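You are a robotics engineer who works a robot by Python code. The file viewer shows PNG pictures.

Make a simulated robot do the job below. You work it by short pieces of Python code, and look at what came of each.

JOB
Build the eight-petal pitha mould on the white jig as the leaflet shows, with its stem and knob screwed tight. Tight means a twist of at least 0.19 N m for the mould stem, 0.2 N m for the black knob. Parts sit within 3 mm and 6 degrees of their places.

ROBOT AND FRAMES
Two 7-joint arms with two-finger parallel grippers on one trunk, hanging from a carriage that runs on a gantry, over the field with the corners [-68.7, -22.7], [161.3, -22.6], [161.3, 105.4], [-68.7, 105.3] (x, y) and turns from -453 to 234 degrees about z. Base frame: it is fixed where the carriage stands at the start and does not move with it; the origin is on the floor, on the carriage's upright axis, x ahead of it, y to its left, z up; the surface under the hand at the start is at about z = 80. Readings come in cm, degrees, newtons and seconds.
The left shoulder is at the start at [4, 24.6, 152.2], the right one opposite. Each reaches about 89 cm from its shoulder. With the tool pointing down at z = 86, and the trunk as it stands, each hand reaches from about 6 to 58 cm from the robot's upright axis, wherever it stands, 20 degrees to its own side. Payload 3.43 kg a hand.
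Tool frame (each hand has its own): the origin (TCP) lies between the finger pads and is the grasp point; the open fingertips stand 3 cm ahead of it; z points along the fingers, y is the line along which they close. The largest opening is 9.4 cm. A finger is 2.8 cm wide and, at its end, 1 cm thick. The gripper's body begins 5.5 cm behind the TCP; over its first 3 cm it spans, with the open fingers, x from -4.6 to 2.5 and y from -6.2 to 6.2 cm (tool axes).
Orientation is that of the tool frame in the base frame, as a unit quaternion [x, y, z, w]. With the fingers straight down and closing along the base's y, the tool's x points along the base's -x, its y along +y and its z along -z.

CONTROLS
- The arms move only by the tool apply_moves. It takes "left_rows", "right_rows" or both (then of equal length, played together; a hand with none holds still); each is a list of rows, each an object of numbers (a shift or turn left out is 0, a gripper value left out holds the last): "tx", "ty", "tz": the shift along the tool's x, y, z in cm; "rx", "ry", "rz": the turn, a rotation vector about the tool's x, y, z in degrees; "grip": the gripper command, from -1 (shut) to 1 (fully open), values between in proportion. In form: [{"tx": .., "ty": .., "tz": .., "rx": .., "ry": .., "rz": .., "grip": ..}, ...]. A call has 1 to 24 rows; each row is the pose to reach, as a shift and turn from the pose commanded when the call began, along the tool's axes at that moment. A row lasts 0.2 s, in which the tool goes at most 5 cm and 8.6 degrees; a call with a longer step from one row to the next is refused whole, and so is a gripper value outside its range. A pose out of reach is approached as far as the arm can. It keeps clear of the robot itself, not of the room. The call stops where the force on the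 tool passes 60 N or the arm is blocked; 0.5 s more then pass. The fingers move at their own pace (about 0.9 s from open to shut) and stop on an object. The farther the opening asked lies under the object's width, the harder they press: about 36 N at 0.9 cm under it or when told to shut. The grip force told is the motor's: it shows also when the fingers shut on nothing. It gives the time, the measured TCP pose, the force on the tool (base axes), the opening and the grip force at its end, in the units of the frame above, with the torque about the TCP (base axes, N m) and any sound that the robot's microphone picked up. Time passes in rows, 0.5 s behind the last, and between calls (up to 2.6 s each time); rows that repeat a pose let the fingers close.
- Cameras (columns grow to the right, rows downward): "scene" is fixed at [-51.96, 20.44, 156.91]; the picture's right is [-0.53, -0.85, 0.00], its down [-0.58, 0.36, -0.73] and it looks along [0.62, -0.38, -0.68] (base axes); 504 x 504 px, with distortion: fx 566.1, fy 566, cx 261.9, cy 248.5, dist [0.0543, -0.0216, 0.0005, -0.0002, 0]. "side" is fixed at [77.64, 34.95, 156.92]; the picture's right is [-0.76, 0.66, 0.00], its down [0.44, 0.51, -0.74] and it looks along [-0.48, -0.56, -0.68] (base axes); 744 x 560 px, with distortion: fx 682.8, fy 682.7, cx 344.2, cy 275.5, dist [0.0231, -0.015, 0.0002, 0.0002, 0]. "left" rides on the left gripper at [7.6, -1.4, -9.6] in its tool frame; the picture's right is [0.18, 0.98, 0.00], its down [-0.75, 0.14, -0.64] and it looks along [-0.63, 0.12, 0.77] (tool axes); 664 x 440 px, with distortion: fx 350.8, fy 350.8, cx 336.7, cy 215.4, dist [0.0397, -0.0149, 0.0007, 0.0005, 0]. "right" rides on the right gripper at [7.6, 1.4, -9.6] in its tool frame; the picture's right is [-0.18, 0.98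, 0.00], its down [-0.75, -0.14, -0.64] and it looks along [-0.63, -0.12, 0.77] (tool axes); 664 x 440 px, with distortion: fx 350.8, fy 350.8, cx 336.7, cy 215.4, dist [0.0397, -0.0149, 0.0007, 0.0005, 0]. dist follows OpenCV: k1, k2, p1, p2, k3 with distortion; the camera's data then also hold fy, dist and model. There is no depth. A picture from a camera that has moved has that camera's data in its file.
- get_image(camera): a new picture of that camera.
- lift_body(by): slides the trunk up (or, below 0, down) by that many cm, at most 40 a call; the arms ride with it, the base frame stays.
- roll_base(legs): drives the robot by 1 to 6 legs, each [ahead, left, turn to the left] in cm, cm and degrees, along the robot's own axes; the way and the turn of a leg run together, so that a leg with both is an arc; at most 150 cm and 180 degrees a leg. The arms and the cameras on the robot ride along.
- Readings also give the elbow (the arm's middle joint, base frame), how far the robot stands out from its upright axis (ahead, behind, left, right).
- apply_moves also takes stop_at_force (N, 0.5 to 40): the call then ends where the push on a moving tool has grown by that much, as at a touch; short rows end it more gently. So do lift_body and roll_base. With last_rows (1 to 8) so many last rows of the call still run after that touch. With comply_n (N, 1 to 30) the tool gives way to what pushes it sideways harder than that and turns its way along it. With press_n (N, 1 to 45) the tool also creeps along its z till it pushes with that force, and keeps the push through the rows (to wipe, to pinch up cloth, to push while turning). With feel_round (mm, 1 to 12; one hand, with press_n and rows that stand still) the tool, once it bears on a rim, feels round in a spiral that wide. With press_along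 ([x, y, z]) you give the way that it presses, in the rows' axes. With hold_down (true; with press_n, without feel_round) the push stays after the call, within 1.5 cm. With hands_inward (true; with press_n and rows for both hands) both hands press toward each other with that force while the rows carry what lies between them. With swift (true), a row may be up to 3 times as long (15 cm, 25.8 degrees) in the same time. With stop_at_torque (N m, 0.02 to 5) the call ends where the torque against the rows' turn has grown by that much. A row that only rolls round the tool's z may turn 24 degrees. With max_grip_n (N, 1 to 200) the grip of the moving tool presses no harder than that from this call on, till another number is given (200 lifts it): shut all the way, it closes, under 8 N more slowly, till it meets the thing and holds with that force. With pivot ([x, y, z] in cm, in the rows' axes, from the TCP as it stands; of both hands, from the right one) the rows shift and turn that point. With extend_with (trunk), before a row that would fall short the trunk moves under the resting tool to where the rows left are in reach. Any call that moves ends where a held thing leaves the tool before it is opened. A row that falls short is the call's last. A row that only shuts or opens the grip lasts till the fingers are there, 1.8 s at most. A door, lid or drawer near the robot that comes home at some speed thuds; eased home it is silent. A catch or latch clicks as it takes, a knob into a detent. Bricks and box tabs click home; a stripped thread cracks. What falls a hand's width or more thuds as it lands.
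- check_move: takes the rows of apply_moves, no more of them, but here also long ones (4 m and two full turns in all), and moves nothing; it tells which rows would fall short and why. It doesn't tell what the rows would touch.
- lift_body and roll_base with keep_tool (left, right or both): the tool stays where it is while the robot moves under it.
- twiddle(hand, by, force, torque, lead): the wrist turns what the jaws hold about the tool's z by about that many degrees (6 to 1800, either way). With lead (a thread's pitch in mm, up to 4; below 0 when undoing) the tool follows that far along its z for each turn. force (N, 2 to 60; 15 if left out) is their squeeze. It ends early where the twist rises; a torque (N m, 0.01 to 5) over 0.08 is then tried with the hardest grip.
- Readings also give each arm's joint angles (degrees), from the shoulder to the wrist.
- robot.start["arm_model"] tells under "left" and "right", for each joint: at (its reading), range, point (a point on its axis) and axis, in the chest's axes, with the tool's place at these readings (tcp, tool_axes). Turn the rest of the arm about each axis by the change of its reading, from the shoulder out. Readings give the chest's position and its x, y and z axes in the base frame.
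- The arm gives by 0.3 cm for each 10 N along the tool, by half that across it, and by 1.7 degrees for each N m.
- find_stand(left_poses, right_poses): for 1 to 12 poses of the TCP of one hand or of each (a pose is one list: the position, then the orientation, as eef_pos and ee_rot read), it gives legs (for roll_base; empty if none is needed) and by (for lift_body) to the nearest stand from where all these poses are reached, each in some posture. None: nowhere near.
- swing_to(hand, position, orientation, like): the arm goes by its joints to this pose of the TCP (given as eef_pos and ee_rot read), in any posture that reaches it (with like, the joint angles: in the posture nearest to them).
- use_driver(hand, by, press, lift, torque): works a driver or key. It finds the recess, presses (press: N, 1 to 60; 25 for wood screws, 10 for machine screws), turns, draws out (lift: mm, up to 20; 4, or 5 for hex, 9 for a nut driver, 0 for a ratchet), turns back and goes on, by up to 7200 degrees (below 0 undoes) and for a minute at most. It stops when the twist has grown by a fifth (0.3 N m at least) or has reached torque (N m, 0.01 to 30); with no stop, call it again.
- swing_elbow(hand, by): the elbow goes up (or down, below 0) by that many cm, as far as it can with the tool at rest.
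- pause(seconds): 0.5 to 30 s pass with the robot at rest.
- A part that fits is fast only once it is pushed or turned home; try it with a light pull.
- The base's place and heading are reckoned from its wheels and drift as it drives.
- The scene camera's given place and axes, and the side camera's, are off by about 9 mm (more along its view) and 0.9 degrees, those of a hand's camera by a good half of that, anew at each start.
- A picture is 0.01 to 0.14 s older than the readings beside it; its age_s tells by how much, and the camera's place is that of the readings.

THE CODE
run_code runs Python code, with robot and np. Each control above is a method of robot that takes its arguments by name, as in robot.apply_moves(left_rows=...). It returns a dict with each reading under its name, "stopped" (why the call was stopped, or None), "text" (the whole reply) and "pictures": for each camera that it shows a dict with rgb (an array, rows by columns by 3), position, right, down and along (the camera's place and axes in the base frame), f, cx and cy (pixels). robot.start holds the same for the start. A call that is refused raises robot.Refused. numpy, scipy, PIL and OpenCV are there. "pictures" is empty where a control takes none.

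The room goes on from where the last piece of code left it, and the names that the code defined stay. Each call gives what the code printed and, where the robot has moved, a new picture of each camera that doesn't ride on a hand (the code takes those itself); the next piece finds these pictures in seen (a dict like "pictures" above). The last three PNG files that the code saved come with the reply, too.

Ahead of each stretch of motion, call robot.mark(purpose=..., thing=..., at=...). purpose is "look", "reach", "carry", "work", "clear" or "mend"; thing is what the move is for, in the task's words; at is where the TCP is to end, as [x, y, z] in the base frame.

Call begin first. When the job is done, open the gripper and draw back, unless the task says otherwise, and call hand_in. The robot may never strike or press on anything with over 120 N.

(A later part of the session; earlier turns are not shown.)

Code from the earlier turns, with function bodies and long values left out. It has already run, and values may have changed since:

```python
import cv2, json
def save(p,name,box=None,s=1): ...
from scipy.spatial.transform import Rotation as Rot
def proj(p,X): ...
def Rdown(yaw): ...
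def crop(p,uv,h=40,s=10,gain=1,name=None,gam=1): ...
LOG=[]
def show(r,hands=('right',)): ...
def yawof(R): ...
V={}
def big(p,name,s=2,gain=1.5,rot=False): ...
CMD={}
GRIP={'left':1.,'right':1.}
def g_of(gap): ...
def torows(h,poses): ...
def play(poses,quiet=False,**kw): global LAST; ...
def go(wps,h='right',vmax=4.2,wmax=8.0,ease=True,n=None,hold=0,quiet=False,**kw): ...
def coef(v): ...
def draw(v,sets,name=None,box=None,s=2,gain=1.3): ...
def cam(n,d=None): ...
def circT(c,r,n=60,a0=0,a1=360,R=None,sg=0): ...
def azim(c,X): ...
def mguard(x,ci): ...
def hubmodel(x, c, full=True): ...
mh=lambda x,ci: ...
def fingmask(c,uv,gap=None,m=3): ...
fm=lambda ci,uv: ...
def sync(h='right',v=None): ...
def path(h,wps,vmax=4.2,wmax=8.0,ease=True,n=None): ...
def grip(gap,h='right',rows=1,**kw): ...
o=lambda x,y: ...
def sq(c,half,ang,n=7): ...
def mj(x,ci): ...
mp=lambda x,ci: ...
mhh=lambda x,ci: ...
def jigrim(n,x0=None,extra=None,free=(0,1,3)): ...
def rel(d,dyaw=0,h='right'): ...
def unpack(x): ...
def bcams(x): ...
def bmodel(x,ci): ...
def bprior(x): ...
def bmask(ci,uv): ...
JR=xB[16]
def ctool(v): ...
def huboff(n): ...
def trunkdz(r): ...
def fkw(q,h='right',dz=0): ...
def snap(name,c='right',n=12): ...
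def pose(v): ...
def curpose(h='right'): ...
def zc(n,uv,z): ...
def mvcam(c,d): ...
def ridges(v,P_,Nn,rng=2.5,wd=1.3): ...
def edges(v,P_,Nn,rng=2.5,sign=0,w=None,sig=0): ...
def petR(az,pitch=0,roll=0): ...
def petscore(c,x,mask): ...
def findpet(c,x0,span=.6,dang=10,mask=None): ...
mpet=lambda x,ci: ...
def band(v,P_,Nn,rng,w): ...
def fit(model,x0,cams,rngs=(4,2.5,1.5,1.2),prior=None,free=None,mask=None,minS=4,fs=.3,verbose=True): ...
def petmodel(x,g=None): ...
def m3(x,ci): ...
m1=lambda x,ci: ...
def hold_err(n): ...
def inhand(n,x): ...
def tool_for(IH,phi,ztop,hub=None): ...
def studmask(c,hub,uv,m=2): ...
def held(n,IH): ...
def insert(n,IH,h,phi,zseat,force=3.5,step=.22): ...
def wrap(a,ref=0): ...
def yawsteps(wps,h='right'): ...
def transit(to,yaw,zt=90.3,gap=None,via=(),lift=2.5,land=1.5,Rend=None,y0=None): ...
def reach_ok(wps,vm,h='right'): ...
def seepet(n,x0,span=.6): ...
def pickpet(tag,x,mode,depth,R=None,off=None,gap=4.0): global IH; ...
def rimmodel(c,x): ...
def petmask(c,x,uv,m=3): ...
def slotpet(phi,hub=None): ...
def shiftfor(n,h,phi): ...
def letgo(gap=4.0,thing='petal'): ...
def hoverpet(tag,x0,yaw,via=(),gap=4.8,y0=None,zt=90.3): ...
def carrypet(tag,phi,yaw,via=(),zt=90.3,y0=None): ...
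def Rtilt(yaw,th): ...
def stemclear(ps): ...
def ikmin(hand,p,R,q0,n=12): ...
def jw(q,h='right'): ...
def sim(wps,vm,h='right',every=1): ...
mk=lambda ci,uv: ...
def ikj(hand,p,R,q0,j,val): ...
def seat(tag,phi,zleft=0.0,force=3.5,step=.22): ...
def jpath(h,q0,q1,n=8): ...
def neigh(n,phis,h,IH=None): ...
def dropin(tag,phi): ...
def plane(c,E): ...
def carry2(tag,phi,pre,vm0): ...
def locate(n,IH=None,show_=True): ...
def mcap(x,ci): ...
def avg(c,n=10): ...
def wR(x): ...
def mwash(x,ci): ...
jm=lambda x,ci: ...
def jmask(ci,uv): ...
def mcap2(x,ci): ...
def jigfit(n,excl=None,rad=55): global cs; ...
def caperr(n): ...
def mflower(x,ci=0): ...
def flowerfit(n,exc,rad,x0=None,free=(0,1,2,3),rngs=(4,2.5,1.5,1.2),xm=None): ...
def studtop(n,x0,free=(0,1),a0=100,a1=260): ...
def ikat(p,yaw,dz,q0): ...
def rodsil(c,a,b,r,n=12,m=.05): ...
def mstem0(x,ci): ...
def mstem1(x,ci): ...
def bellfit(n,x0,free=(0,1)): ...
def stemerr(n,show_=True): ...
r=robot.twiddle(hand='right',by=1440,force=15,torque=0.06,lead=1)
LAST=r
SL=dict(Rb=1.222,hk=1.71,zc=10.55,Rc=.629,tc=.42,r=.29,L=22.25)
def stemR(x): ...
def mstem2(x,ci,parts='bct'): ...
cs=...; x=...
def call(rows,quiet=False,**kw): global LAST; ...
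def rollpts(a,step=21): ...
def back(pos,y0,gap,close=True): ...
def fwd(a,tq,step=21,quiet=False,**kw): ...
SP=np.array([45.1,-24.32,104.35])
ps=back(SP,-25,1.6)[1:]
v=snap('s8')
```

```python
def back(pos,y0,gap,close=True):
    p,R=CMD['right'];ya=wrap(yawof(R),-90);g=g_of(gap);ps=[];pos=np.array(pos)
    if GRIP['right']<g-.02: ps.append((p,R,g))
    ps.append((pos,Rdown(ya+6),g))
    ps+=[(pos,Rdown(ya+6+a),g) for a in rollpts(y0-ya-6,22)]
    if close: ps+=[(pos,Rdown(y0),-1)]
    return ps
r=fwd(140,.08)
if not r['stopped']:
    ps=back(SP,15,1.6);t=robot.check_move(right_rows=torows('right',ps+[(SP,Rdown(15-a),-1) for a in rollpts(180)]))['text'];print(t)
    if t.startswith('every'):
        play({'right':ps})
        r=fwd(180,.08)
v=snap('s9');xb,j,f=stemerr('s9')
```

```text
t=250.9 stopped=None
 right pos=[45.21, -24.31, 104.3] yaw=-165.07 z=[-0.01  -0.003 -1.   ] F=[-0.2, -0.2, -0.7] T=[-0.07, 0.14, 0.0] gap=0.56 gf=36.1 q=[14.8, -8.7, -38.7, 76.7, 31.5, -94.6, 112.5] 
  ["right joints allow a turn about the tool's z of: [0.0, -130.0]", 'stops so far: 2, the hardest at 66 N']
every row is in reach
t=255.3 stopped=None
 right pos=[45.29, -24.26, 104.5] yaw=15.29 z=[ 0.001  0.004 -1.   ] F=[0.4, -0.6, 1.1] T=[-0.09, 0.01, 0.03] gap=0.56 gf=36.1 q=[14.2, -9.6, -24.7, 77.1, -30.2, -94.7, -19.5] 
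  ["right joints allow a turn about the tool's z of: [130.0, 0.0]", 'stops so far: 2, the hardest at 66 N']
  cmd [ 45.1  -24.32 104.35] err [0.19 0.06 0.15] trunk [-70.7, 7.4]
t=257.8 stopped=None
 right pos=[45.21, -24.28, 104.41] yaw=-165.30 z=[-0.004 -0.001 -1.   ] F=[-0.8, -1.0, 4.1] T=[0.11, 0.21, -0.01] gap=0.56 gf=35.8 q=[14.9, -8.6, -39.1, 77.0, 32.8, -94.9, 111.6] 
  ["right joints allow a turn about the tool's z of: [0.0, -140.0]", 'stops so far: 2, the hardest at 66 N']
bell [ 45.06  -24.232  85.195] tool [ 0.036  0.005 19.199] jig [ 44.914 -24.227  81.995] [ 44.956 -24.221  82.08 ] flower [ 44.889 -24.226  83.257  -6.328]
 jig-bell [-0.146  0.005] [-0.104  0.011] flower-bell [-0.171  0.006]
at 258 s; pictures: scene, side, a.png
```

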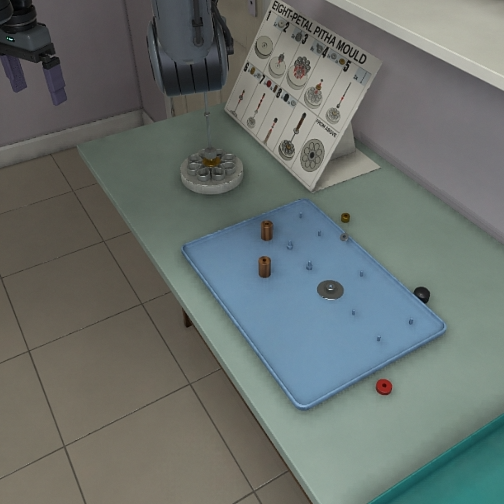

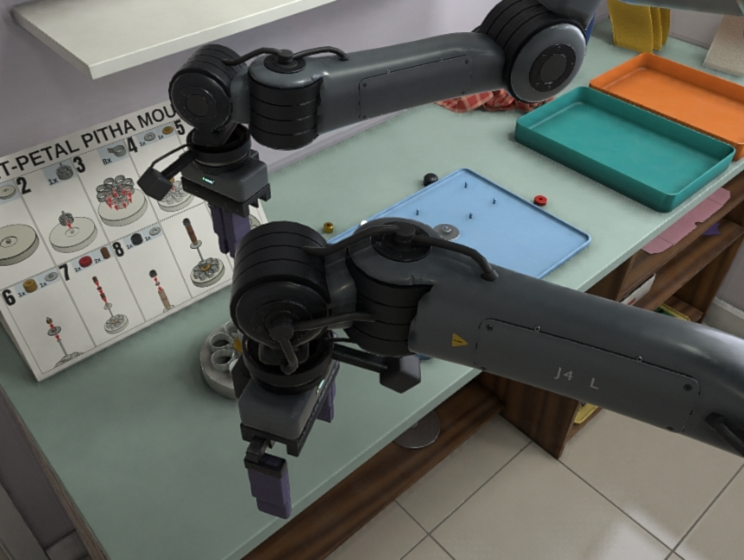

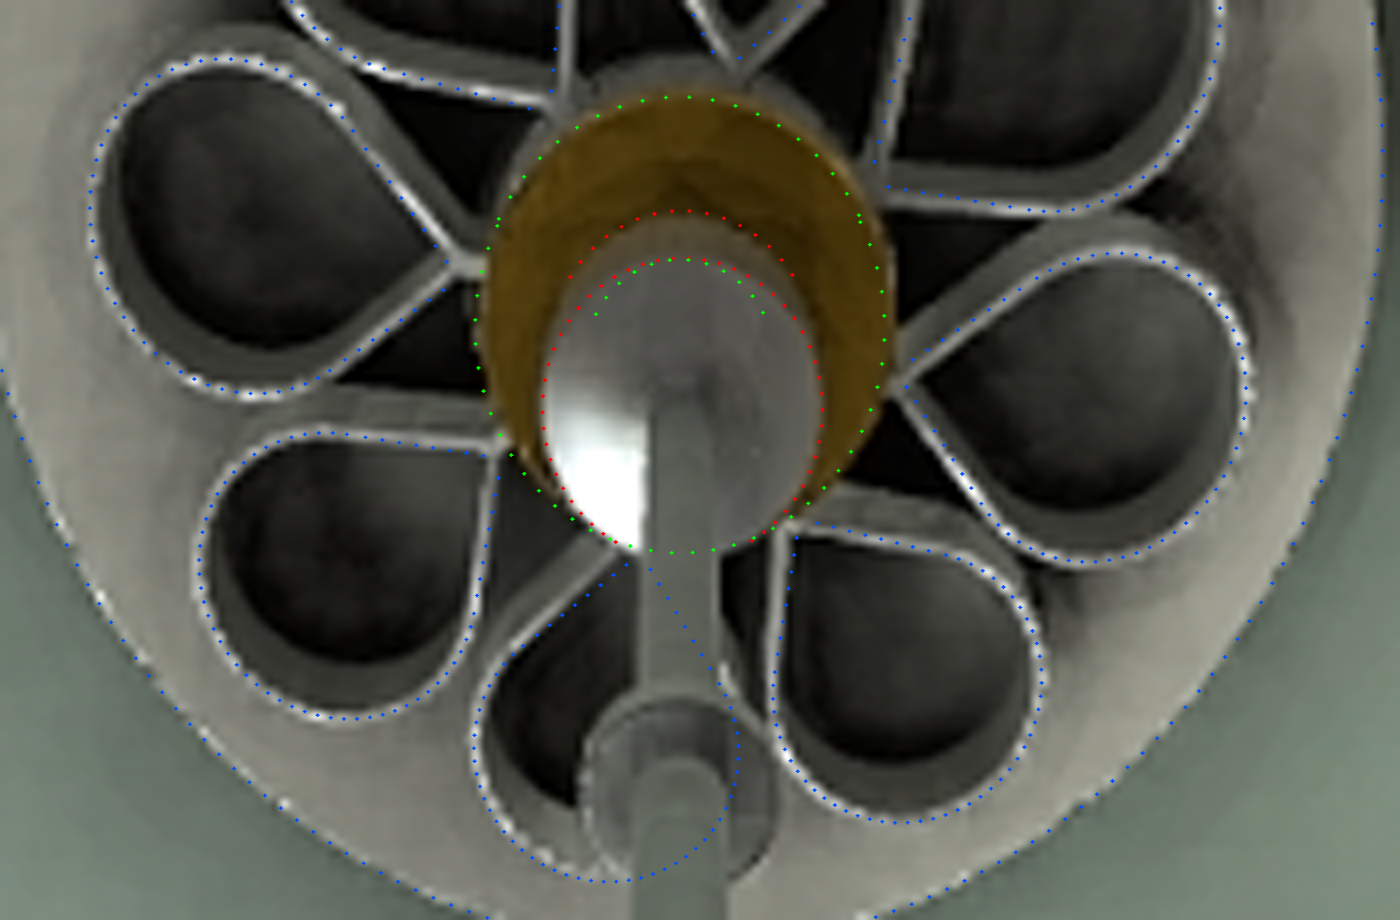

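```python
SP=np.array([45.05,-24.33,104.3])
def flphi(n):
    c=cam(n);p,R=pose(V[n]);ub=proj(c,p+R@[0,0,18]);mk=lambda ci,uv:(np.linalg.norm(uv-ub,axis=1)>30)&(uv[:,1]>2)&(np.abs(uv[:,0]-ub[0])>14)
    j=fit(lambda x,ci:[circT(x[:3],JR,240)],np.r_[45.1,-24.3,82.08],[c],rngs=(10,6,4,2,1.2),free=[0,1,2],mask=mk,verbose=False)
    best=None
    for ph in np.arange(-26,19,5.):
        f=fit(mflower,[j[0],j[1],j[2]+1.45,ph],[c],rngs=(3,1.5),free=[0,1,3],mask=mk,verbose=False);s=(np.abs(fit.res)<.4).sum()
        if best is None or s>best[0]:best=(s,f)
    return j.round(2),best[1].round(2),best[0]
for k in range(4):
    ps=back(SP,15,1.6);ps.insert(-1,ps[-2]);play({'right':ps},quiet=True)
    r=fwd(180,.08)
    snap('s10');print(flphi('s10'))
    if r['stopped'] or abs(r['right_wrist_torque'][2])>.08:break
xb,j,f=stemerr('s10')
```

```text
t=263.8 stopped=None
 right pos=[45.06, -24.26, 104.14] yaw=-165.18 z=[-0.002  0.002 -1.   ] F=[-0.5, -0.1, 0.5] T=[0.05, 0.0, 0.03] gap=0.56 gf=36.2 q=[14.6, -8.7, -38.3, 76.9, 31.0, -94.6, 112.7] 
  ["right joints allow a turn about the tool's z of: [0.0, -140.0]", 'stops so far: 2, the hardest at 66 N']
(array([ 44.82, -24.23,  81.92]), array([ 44.85, -24.22,  83.37,  -6.38]), np.int64(190))
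t=270.1 stopped=None
 right pos=[45.04, -24.23, 104.15] yaw=-164.83 z=[ 0.  0. -1.] F=[0.6, 0.3, 0.1] T=[-0.03, -0.01, -0.01] gap=0.56 gf=36.0 q=[14.5, -8.7, -38.2, 77.1, 30.4, -94.5, 112.9] 
  ["right joints allow a turn about the tool's z of: [0.0, -140.0]", 'stops so far: 2, the hardest at 66 N']
(array([ 44.83, -24.26,  81.96]), array([ 44.87, -24.26,  83.41,  -6.34]), np.int64(192))
t=276.9 stopped=None
 right pos=[45.02, -24.28, 104.28] yaw=-164.94 z=[-0.002 -0.    -1.   ] F=[0.5, 0.0, -2.2] T=[-0.01, -0.02, 0.01] gap=0.55 gf=36.3 q=[14.8, -8.7, -38.6, 76.8, 31.6, -94.6, 112.2] 
  ["right joints allow a turn about the tool's z of: [0.0, -130.0]", 'stops so far: 2, the hardest at 66 N']
(array([ 44.88, -24.29,  82.05]), array([ 44.9 , -24.29,  83.5 ,  -6.39]), np.int64(168))
t=282.1 stopped=stopped in row 3 (right hand): the torque grew by the amount asked; the commanded pose is now the measured one
 right pos=[45.17, -24.29, 104.37] yaw=7.57 z=[ 0.  0. -1.] F=[-0.4, 0.1, -0.4] T=[0.08, -0.09, -0.03] gap=0.56 gf=35.7 q=[14.4, -9.5, -24.6, 76.8, -32.6, -94.6, -9.5] 
  ["right joints allow a turn about the tool's z of: [140.0, -10.0]", 'stops so far: 2, the hardest at 66 N', 'stopped in row 3 (right hand): the torque grew by the amount asked; the commanded pose is now the measured one']
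(array([ 45.28, -24.21,  82.02]), array([ 45.28, -24.21,  83.47,  -4.94]), np.int64(182))
bell [ 45.209 -24.239  85.166] tool [-0.091 -0.003 19.2  ] jig [ 45.282 -24.211  82.018] [ 45.25  -24.212  82.08 ] flower [ 45.351 -24.213  83.181  -4.929]
 jig-bell [0.073 0.028] [0.041 0.027] flower-bell [0.141 0.026]
at 282 s; pictures: scene, side, a.png
```

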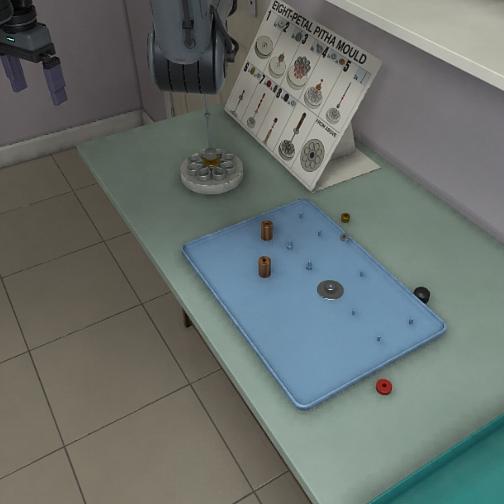

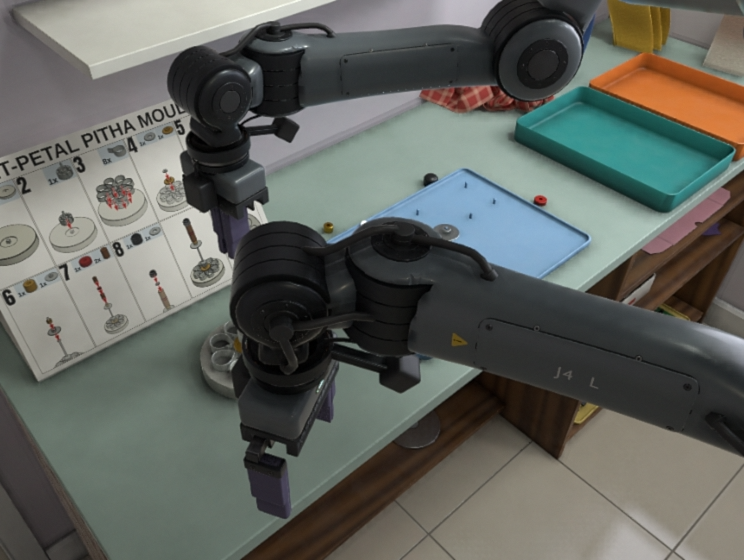

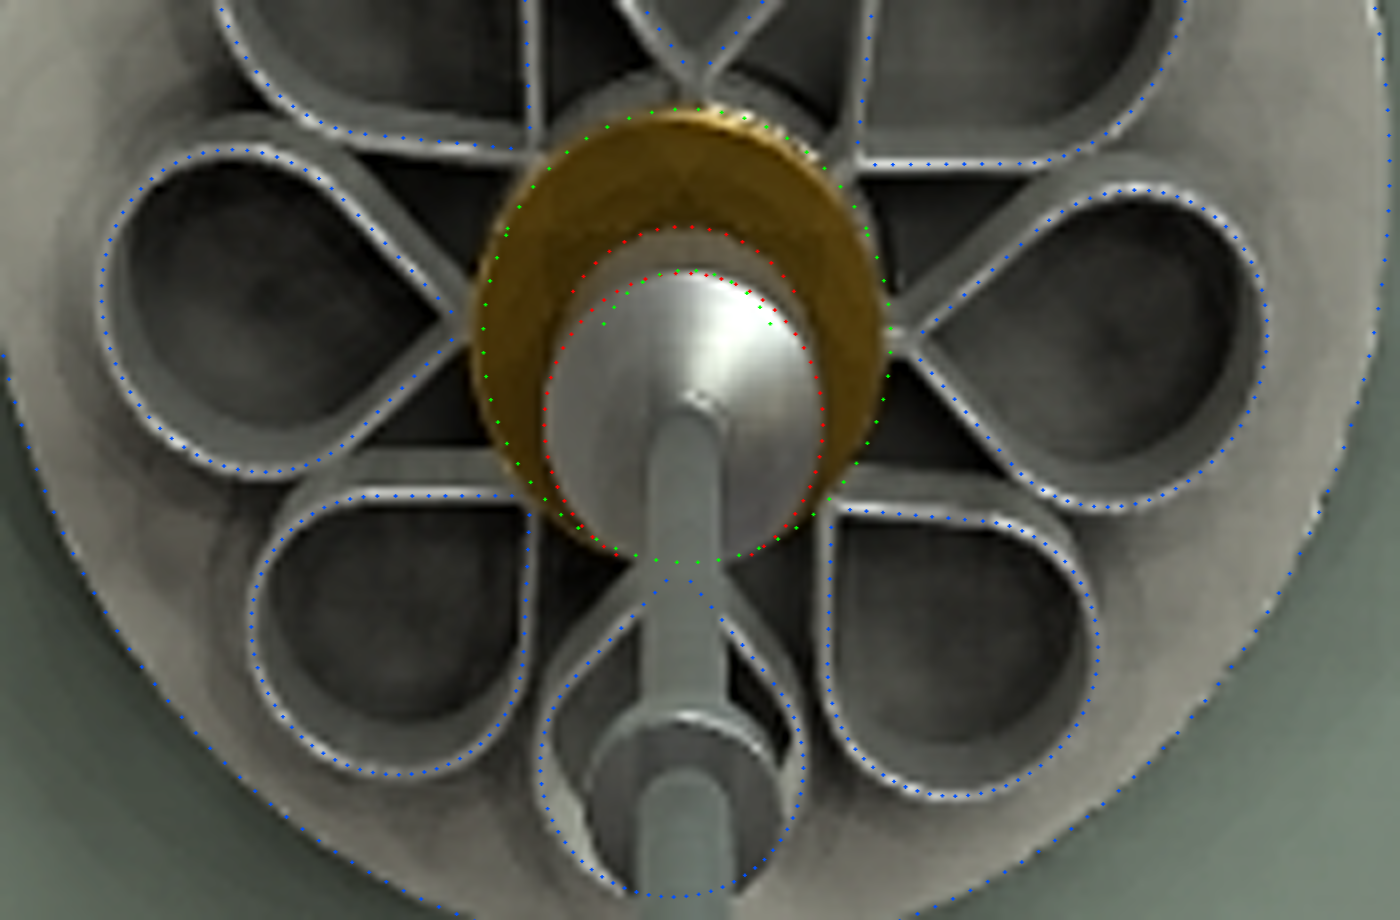

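```python
def tq(n=30):
    rs=[robot.get_image(camera='right') for i in range(n)]
    T=np.array([r['right_wrist_torque'] for r in rs if 'right_wrist_torque' in r]);F=np.array([r['right_contact_force'] for r in rs if 'right_contact_force' in r])
    return T.mean(0).round(3),T.std(0).round(3),F.mean(0).round(2)
try: print(tq(10))
except Exception as e: print(e,list(robot.get_image(camera='right').keys()))
r=fwd(14,.27,step=2)
try: print(tq(20))
except Exception as e: print(e)
snap('s11');print(flphi('s11'))
```

```text
code134:5: RuntimeWarning: Mean of empty slice.
  return T.mean(0).round(3),T.std(0).round(3),F.mean(0).round(2)
numpy/_core/_methods.py:144: RuntimeWarning: invalid value encountered in scalar divide
  ret = ret.dtype.type(ret / rcount)
numpy/_core/_methods.py:222: RuntimeWarning: Degrees of freedom <= 0 for slice
  ret = _var(a, axis=axis, dtype=dtype, out=out, ddof=ddof,
numpy/_core/_methods.py:180: RuntimeWarning: invalid value encountered in divide
  arrmean = um.true_divide(arrmean, div, out=arrmean,
numpy/_core/_methods.py:214: RuntimeWarning: invalid value encountered in scalar divide
  ret = ret.dtype.type(ret / rcount)
(np.float64(nan), np.float64(nan), np.float64(nan))
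t=283.8 stopped=None
 right pos=[45.12, -24.28, 104.37] yaw=-6.07 z=[ 0.  0. -1.] F=[-0.1, 0.1, 0.6] T=[0.06, -0.01, 0.08] gap=0.55 gf=36.3 q=[13.7, -9.1, -25.9, 77.8, -26.1, -94.6, -1.2] 
  ["right joints allow a turn about the tool's z of: [120.0, -10.0]", 'stops so far: 2, the hardest at 66 N']
(np.float64(nan), np.float64(nan), np.float64(nan))
(array([ 45.26, -24.29,  81.91]), array([ 45.24, -24.25,  83.36,  -6.7 ]), np.int64(155))
at 284 s; pictures: scene, side
```

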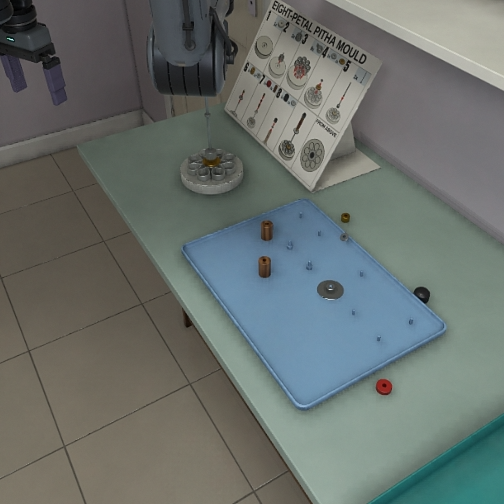

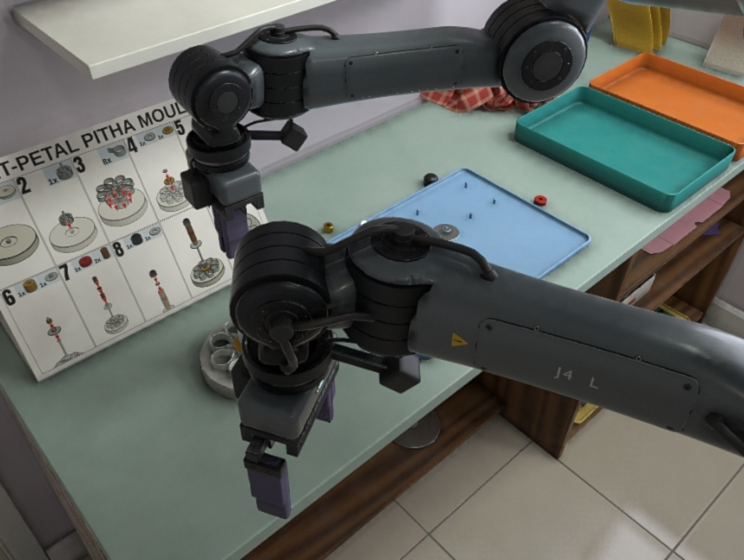

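```python
r=fwd(24,.2,step=2.5)
snap('s12');print(flphi('s12'))
```

```text
t=286.3 stopped=None
 right pos=[45.17, -24.32, 104.36] yaw=-30.27 z=[ 0.001  0.002 -1.   ] F=[0.2, -0.9, 0.0] T=[0.03, -0.01, 0.08] gap=0.55 gf=36.3 q=[13.2, -8.6, -28.5, 78.8, -14.6, -94.6, 13.8] 
  ["right joints allow a turn about the tool's z of: [100.0, -30.0]", 'stops so far: 2, the hardest at 66 N']
(array([ 45.3 , -24.34,  81.93]), array([ 45.26, -24.3 ,  83.38,  -6.6 ]), np.int64(155))
at 286 s; pictures: scene, side
```

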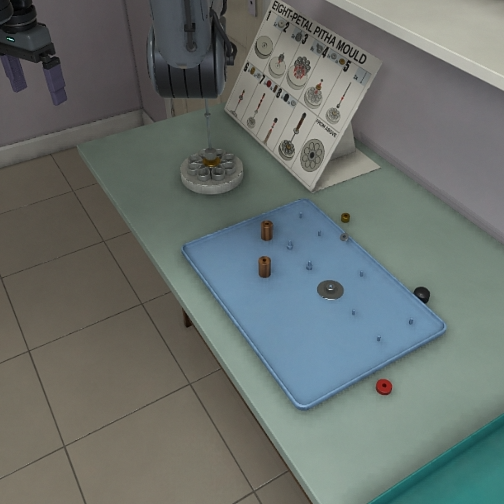

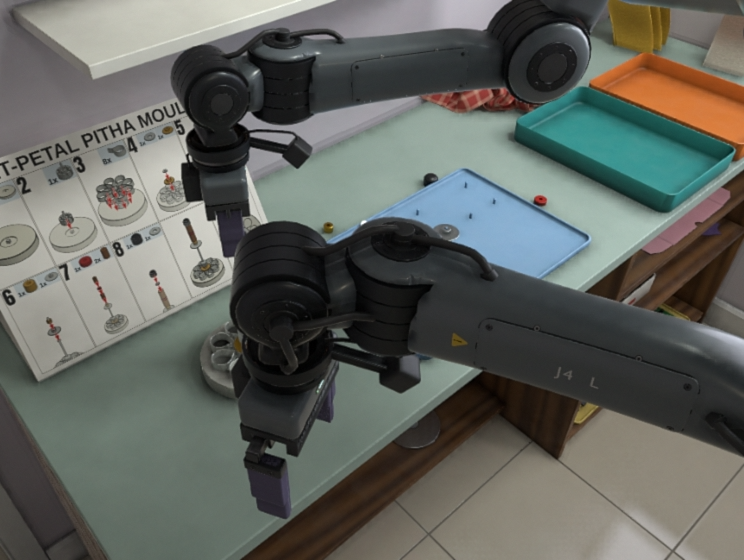

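```python
ims=[]
for n in('s3','s10','s11','s12'):
    a=V[n]['rgb'][22:118,314:358].astype(float);a=cv2.resize(a,None,fx=9,fy=9,interpolation=cv2.INTER_CUBIC);ims.append(np.clip((a-40)*2.2,0,255).astype(np.uint8))
save(np.hstack(ims),'a.png')
for r in LOG[-4:]:print([l for l in r['text'].split('\n') if l.startswith('right') and('torque' in l or 'force' in l)])
```

```text
['right_contact_force: [-0.5, 0.5, 3.6]', 'right_mean force: [-0.16, -0.05, 0.11]', 'right_wrist_torque: [0.05, 0.1, -0.02]', 'right_gripper_force: 35.3']
['right_contact_force: [-0.4, 0.1, -0.4]', 'right_wrist_torque: [0.08, -0.09, -0.03]', 'right_gripper_force: 35.7']
['right_contact_force: [-0.1, 0.1, 0.6]', 'right_wrist_torque: [0.06, -0.01, 0.08]', 'right_gripper_force: 36.3']
['right_contact_force: [0.2, -0.9, 0.0]', 'right_wrist_torque: [0.03, -0.01, 0.08]', 'right_gripper_force: 36.3']
at 286 s; pictures: a.png
```

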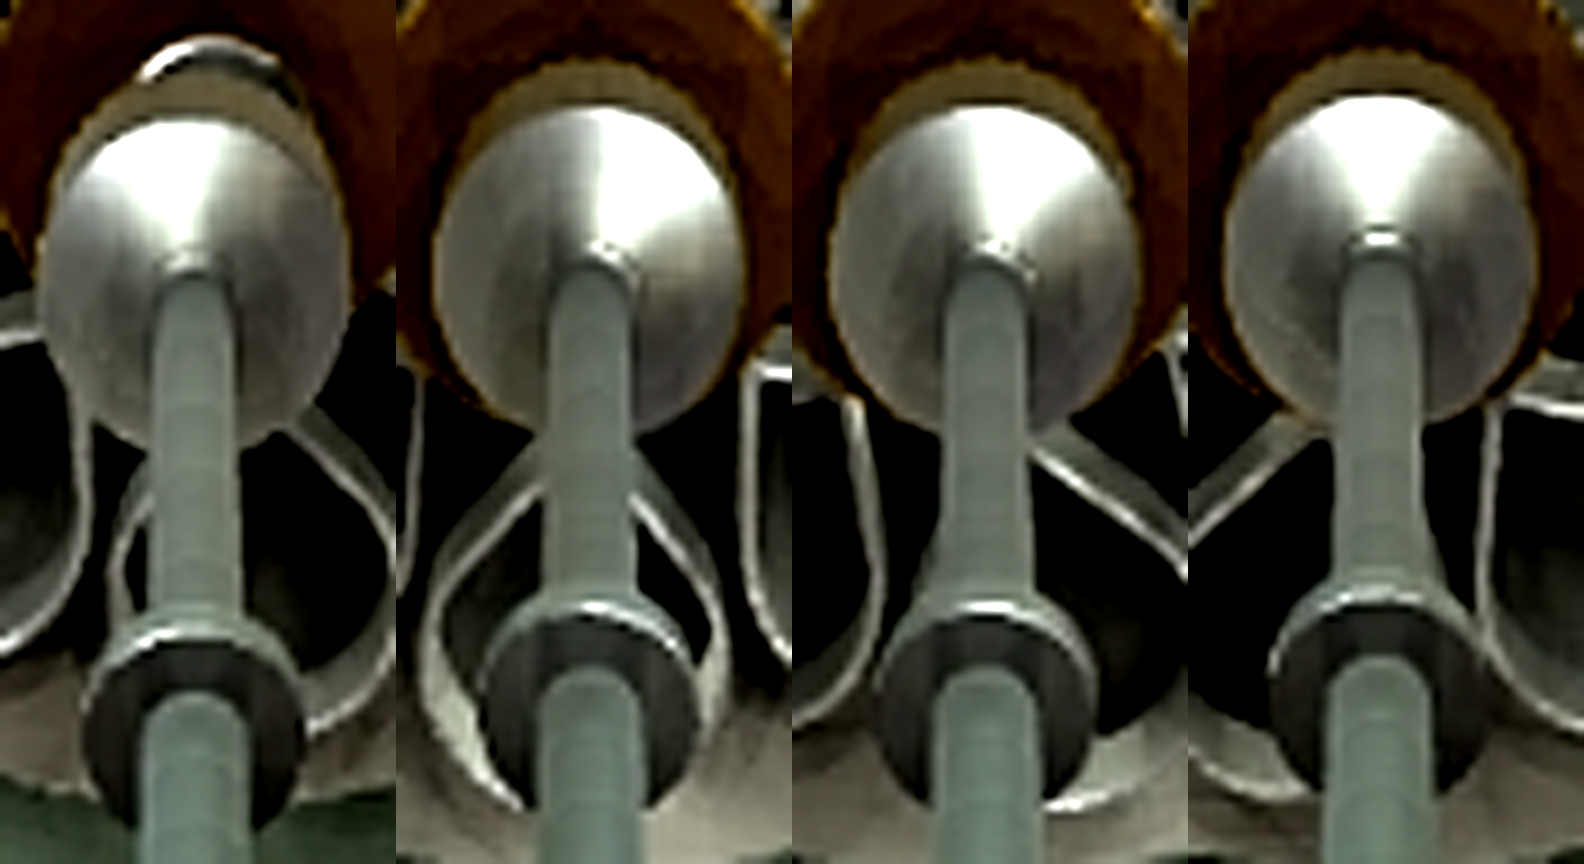

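```python
r=robot.twiddle(hand='right',by=80,force=60,torque=0.25,lead=1);LAST=r;LOG.append(r);show(r)
v=snap('s13');print(flphi('s13'));big(v,'a.png')
```

```text
t=292.3 stopped=None
 right pos=[45.14, -24.33, 104.38] yaw=-110.52 z=[-0.002 -0.001 -1.   ] F=[-0.7, 0.2, 0.6] T=[0.03, 0.04, -0.04] gap=1.24 gf=0.0 q=[14.1, -8.3, -37.2, 77.9, 23.9, -94.7, 63.9] 
  ['stops so far: 2, the hardest at 66 N', 'fingers rolled: 80.0', 'strokes: 2']
(array([ 45.01, -24.33,  82.  ]), array([ 45.01, -24.31,  83.45,  -6.7 ]), np.int64(108))
at 292 s; pictures: scene, side, a.png
```

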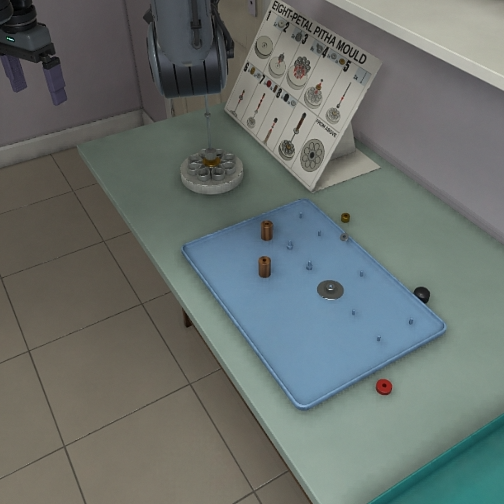

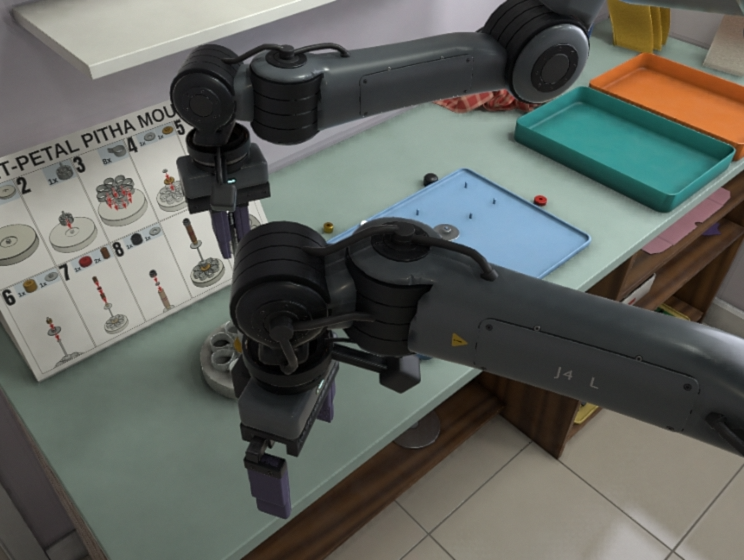

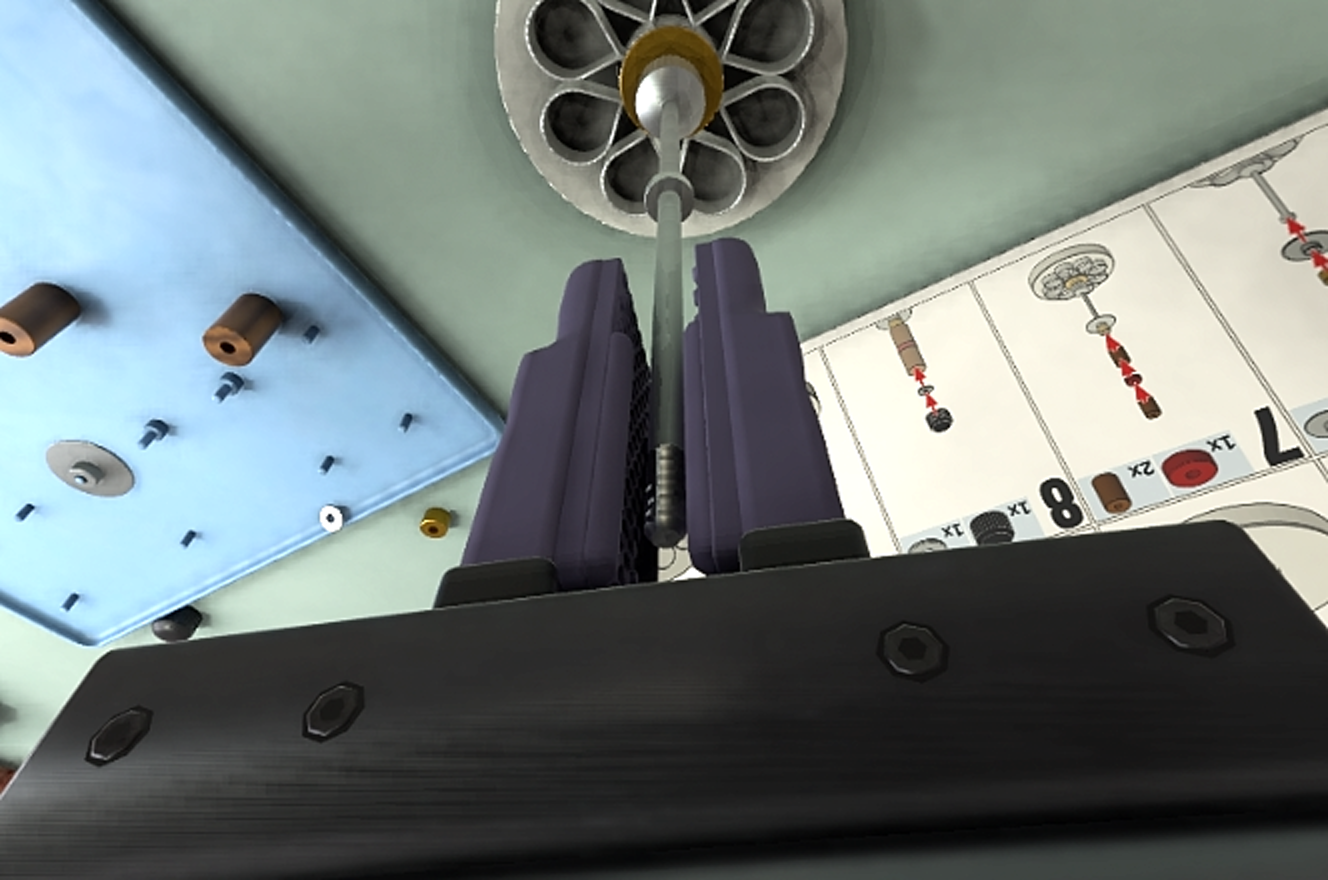

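```python
def stemfit(n,x0,free=None,show_=None,prior=None):
    global cs
    cs=[cam(n)];x=fit(mstem2,x0,cs,rngs=(7,5,3,2,1.2),free=free,prior=prior,mask=lambda ci,uv:fingmask(cs[ci],uv,m=-2),verbose=False);p,R=pose(V[n])
    print(n,x.round(3),'top',(x[:3]+stemR(x)[:,2]*SL['L']).round(3),'med',np.median(abs(fit.res)).round(2))
    return x,draw(cs[0],[proj(cs[0],np.vstack([k[0] for k in mstem2(x,0)]))],None,(300,10,370,290),4,1.8)
ims=[]
for n,x0 in(('s0',[-11.3,-32.7,80.3,0,0]),('s1',[-11.3,-32.7,80.3,0,0]),('s7',[44.95,-24.27,85.1,0,0.3]),('s13',[45.02,-24.33,84.9,0,0.1])):
    x,a=stemfit(n,x0);ims.append(a)
save(np.hstack(ims),'a.png')
sc=avg('scene',24);crop(sc,(211,160),25,16,1.3,'b.png');
```

```text
s0 [-11.35  -32.699  80.277  -0.124   0.156] top [-11.289 -32.651 102.527] med 0.19
s1 [-11.34  -32.708  80.31   -0.19    0.079] top [-11.31  -32.634 102.559] med 0.15
s7 [ 44.948 -24.288  85.1    -0.146   0.203] top [ 45.027 -24.231 107.349] med 0.18
s13 [ 45.064 -24.282  85.082  -0.382   0.067] top [ 45.089 -24.134 107.332] med 0.16
at 292 s; pictures: a.png, b.png
```

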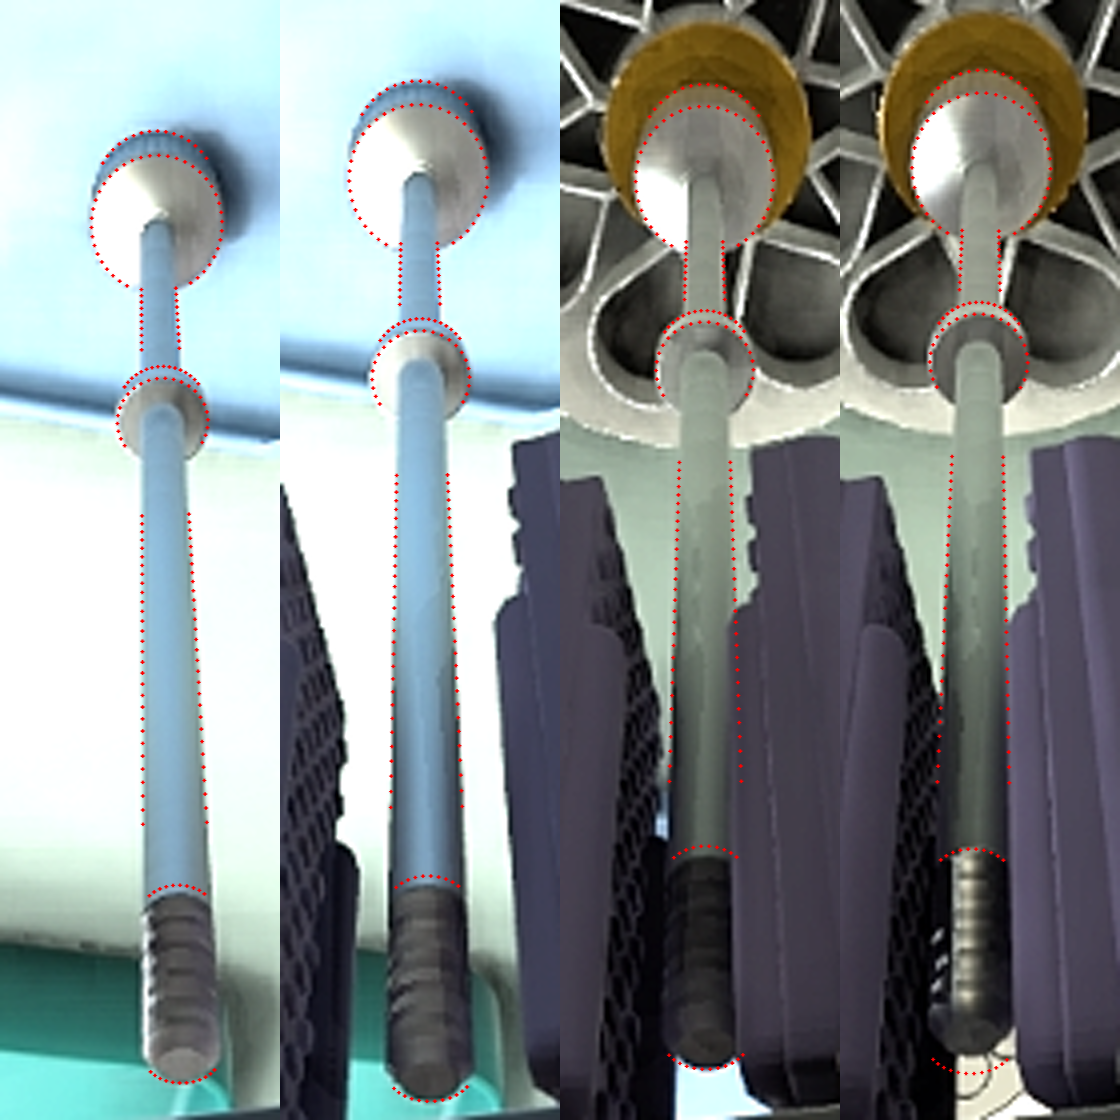

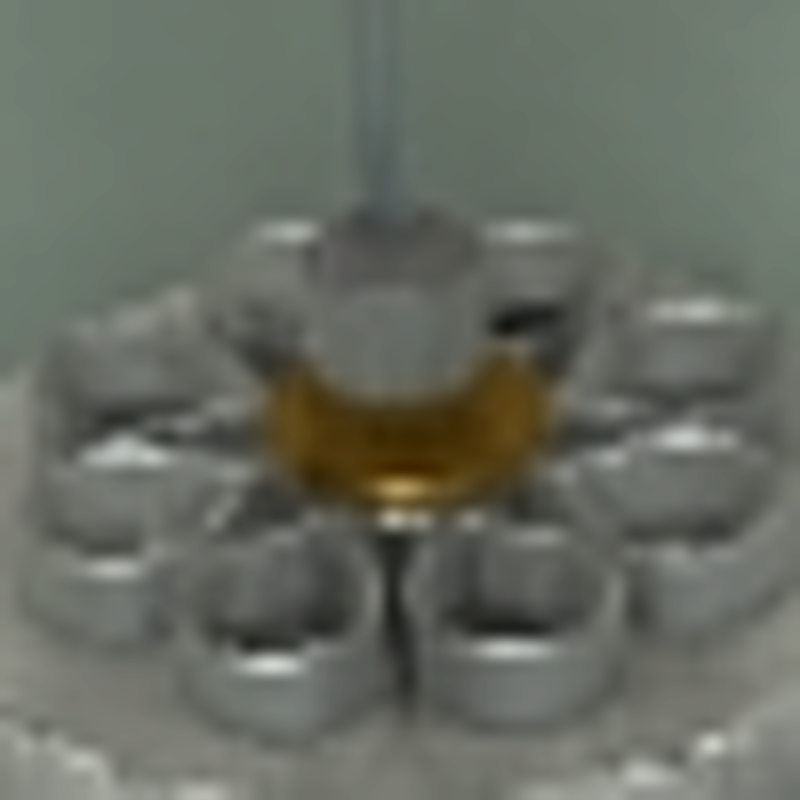

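```python
CMD['right']=[np.array(LAST['right_eef_pos']),Rdown(-110.5)];GRIP['right']=g_of(1.24)
AX=np.array([45.08,-24.3])
def bellpose(yaw,t,zlow=84.7,out=0):
    """lowest pad corner on the stem's axis at zlow"""
    R=Rtilt(yaw,-t);u=Rdown(yaw)[:,0]
    return np.r_[AX,zlow]+u*out-R@[1.4,0,3.3],R
for dz in(0,-6,-9,-12):
    print(dz);q=LAST['right_joint angles']
    for yw in(-90,-70,-50,-30,-10):
        p,R=bellpose(yw,48);q,e=ikat(p,R,dz,q);print('  ',yw,p.round(1),q,e)
def rodclear(ps,top=107.3):
    o=[]
    for p,R,*g in ps:
        X=p+BODY@R.T;o.append(np.hypot(np.linalg.norm(X[:,:2]-AX,axis=1),np.maximum(0,X[:,2]-top)).min())
    return np.round(o,1)
gx,gy,gz=np.meshgrid(np.linspace(-4.6,2.5,15),np.linspace(-6.2,6.2,25),np.linspace(-8.5,-5.5,5));B1=np.c_[gx.ravel(),gy.ravel(),gz.ravel()]
B2=np.vstack([circT((0,0,z),r,40)[0] for z,r in((-9,5.2),(-11,5.5),(-13.5,7),(-16,7),(-19,6))]);BODY=np.vstack([B1,B2])
print(rodclear([bellpose(-50,t) for t in(35,40,45,48,52)]))
```

```text
0
   -90 [ 45.1 -22.8  87.9] [ 24. -23. -97.  10.  24. -55. 104.] 0.0
   -70 [ 44.6 -22.9  87.9] [ 12. -12. -65.  34.  46. -26.  45.] 0.0
   -50 [ 44.1 -23.1  87.9] [ 10.   2. -67.  53.  32. -23.  37.] 0.0
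   -30 [ 43.8 -23.5  87.9] [ 14.  12. -69.  59.  15. -16.  35.] 0.0
   -10 [ 43.6 -24.   87.9] [ 21.  16. -73.  58.  -2.  -5.  33.] 0.0
-6
   -90 [ 45.1 -22.8  87.9] [ 28.  -7. -99.  47.  41. -75.  85.] 0.0
   -70 [ 44.6 -22.9  87.9] [  31.    4. -104.   62.   39.  -65.   77.] 0.0
   -50 [ 44.1 -23.1  87.9] [  34.   13. -107.   72.   31.  -51.   72.] 0.0
   -30 [ 43.8 -23.5  87.9] [  39.   20. -109.   76.   21.  -35.   69.] 0.0
   -10 [ 43.6 -24.   87.9] [  45.   23. -113.   75.   12.  -17.   65.] 0.0
-9
   -90 [ 45.1 -22.8  87.9] [  32.   -3. -103.   57.   42.  -82.   84.] 0.0
   -70 [ 44.6 -22.9  87.9] [  35.    7. -107.   71.   39.  -71.   78.] 0.0
   -50 [ 44.1 -23.1  87.9] [  38.   16. -109.   80.   31.  -56.   73.] 0.0
   -30 [ 43.8 -23.5  87.9] [  42.   23. -110.   83.   20.  -39.   70.] 0.0
   -10 [ 43.6 -24.   87.9] [  49.   26. -113.   82.   11.  -20.   66.] 0.0
-12
   -90 [ 45.1 -22.8  87.9] [  36.   -1. -106.   66.   43.  -88.   85.] 0.0
   -70 [ 44.6 -22.9  87.9] [  39.    9. -109.   78.   39.  -76.   78.] 0.0
   -50 [ 44.1 -23.1  87.9] [  41.   18. -109.   86.   31.  -60.   73.] 0.0
   -30 [ 43.8 -23.5  87.9] [  44.   25. -109.   90.   18.  -42.   69.] 0.0
   -10 [ 43.6 -24.   87.9] [  50.   29. -111.   89.    8.  -23.   65.] 0.0
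[0.1 1.1 2.  2.5 3.2]
at 292 s; pictures: none, as the robot has not moved
```

```python
def qpose(z,t,yaw):
    R=Rtilt(yaw,-t);return np.r_[AX,z]-R@[0,0,2.4],R
wps=[(*qpose(101.5,22,-100),4.2),(*qpose(99.5,42,-80),None),(*qpose(94,48,-45),None),(*qpose(88.3,48,-15),None)];vm=[3,3,3,2.5]
ps=path('right',wps,vm);print(rodclear(ps))
stroke=[(*bellpose(y,48),-1) for y in(-15,-30,-45,-60,-70)]
print(len(ps),robot.check_move(right_rows=torows('right',ps+stroke))['text'])
sim(wps,vm,every=2);
```

```text
[2.5 2.4 2.4 2.5 2.2 2.1 2.  2.  2.1 2.3 2.5 2.7 2.8 2.7 2.7 2.8 2.8]
17 every row is in reach
[ 45.2 -24.2 104.3] [ 15.  -7. -40.  78.  24. -94.  65.] elbow [ 13.  -8. 124.] j5 [ 40. -18. 123.]
[ 45.2 -23.7 103.9] [ 20.  -0. -57.  79.  27. -92.  72.] elbow [ 11. -12. 124.] j5 [ 40. -15. 121.]
[ 45.1 -23.2 103. ] [ 26.   5. -75.  79.  28. -89.  77.] elbow [ 10. -15. 125.] j5 [ 38. -12. 119.]
[ 44.9 -22.8 101.7] [ 33.   8. -93.  79.  31. -85.  81.] elbow [ 10. -19. 127.] j5 [ 36. -11. 116.]
[ 44.5 -22.8  99.6] [  37.   11. -102.   80.   30.  -75.   81.] elbow [  9. -21. 128.] j5 [ 32. -11. 114.]
[ 44.1 -22.9  97.2] [  39.   15. -109.   80.   28.  -61.   79.] elbow [  7. -22. 129.] j5 [ 29. -13. 112.]
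[ 43.7 -23.2  94.6] [  41.   17. -114.   77.   25.  -46.   77.] elbow [  6. -23. 129.] j5 [ 26. -15. 110.]
[ 43.5 -23.6  91.7] [  43.   17. -118.   71.   21.  -29.   76.] elbow [  7. -24. 130.] j5 [ 24. -19. 108.]
[ 43.4 -23.8  89.9] [  44.   16. -121.   65.   19.  -18.   74.] elbow [  7. -24. 130.] j5 [ 23. -21. 107.]
at 292 s; pictures: scene, side
```

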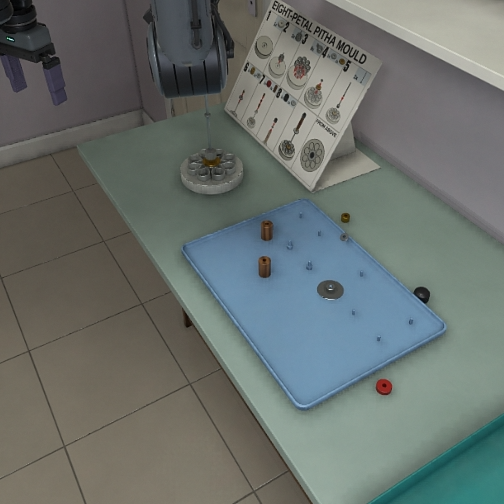

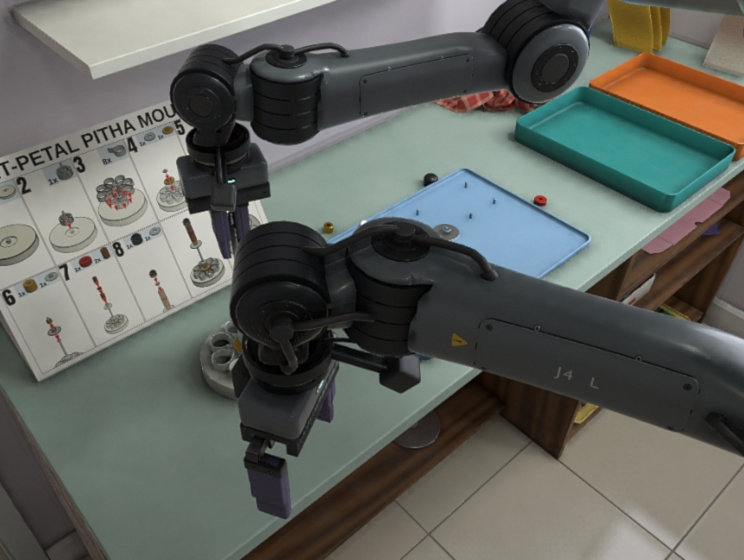

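```python
robot.mark(purpose='reach',thing='mould stem',at=[float(a) for a in bellpose(-15,48)[0]])
go(wps,vmax=vm,stop_at_force=8)
v=snap('s14');big(v,'a.png')
```

```text
t=299.3 stopped=None
 right pos=[43.32, -23.64, 89.94] yaw=-14.93 z=[ 0.72  -0.19  -0.668] F=[0.2, -0.1, 0.3] T=[0.02, 0.0, 0.0] gap=4.22 gf=0.0 q=[41.8, 17.3, -117.1, 64.8, 17.8, -16.7, 70.5] 
  ["right joints allow a turn about the tool's z of: [200.0, -270.0]", 'stops so far: 2, the hardest at 66 N']
  cmd [ 43.357 -23.838  89.906] err [-0.037  0.198  0.034] trunk [-70.7, 7.4]
at 299 s; pictures: scene, side, a.png
```

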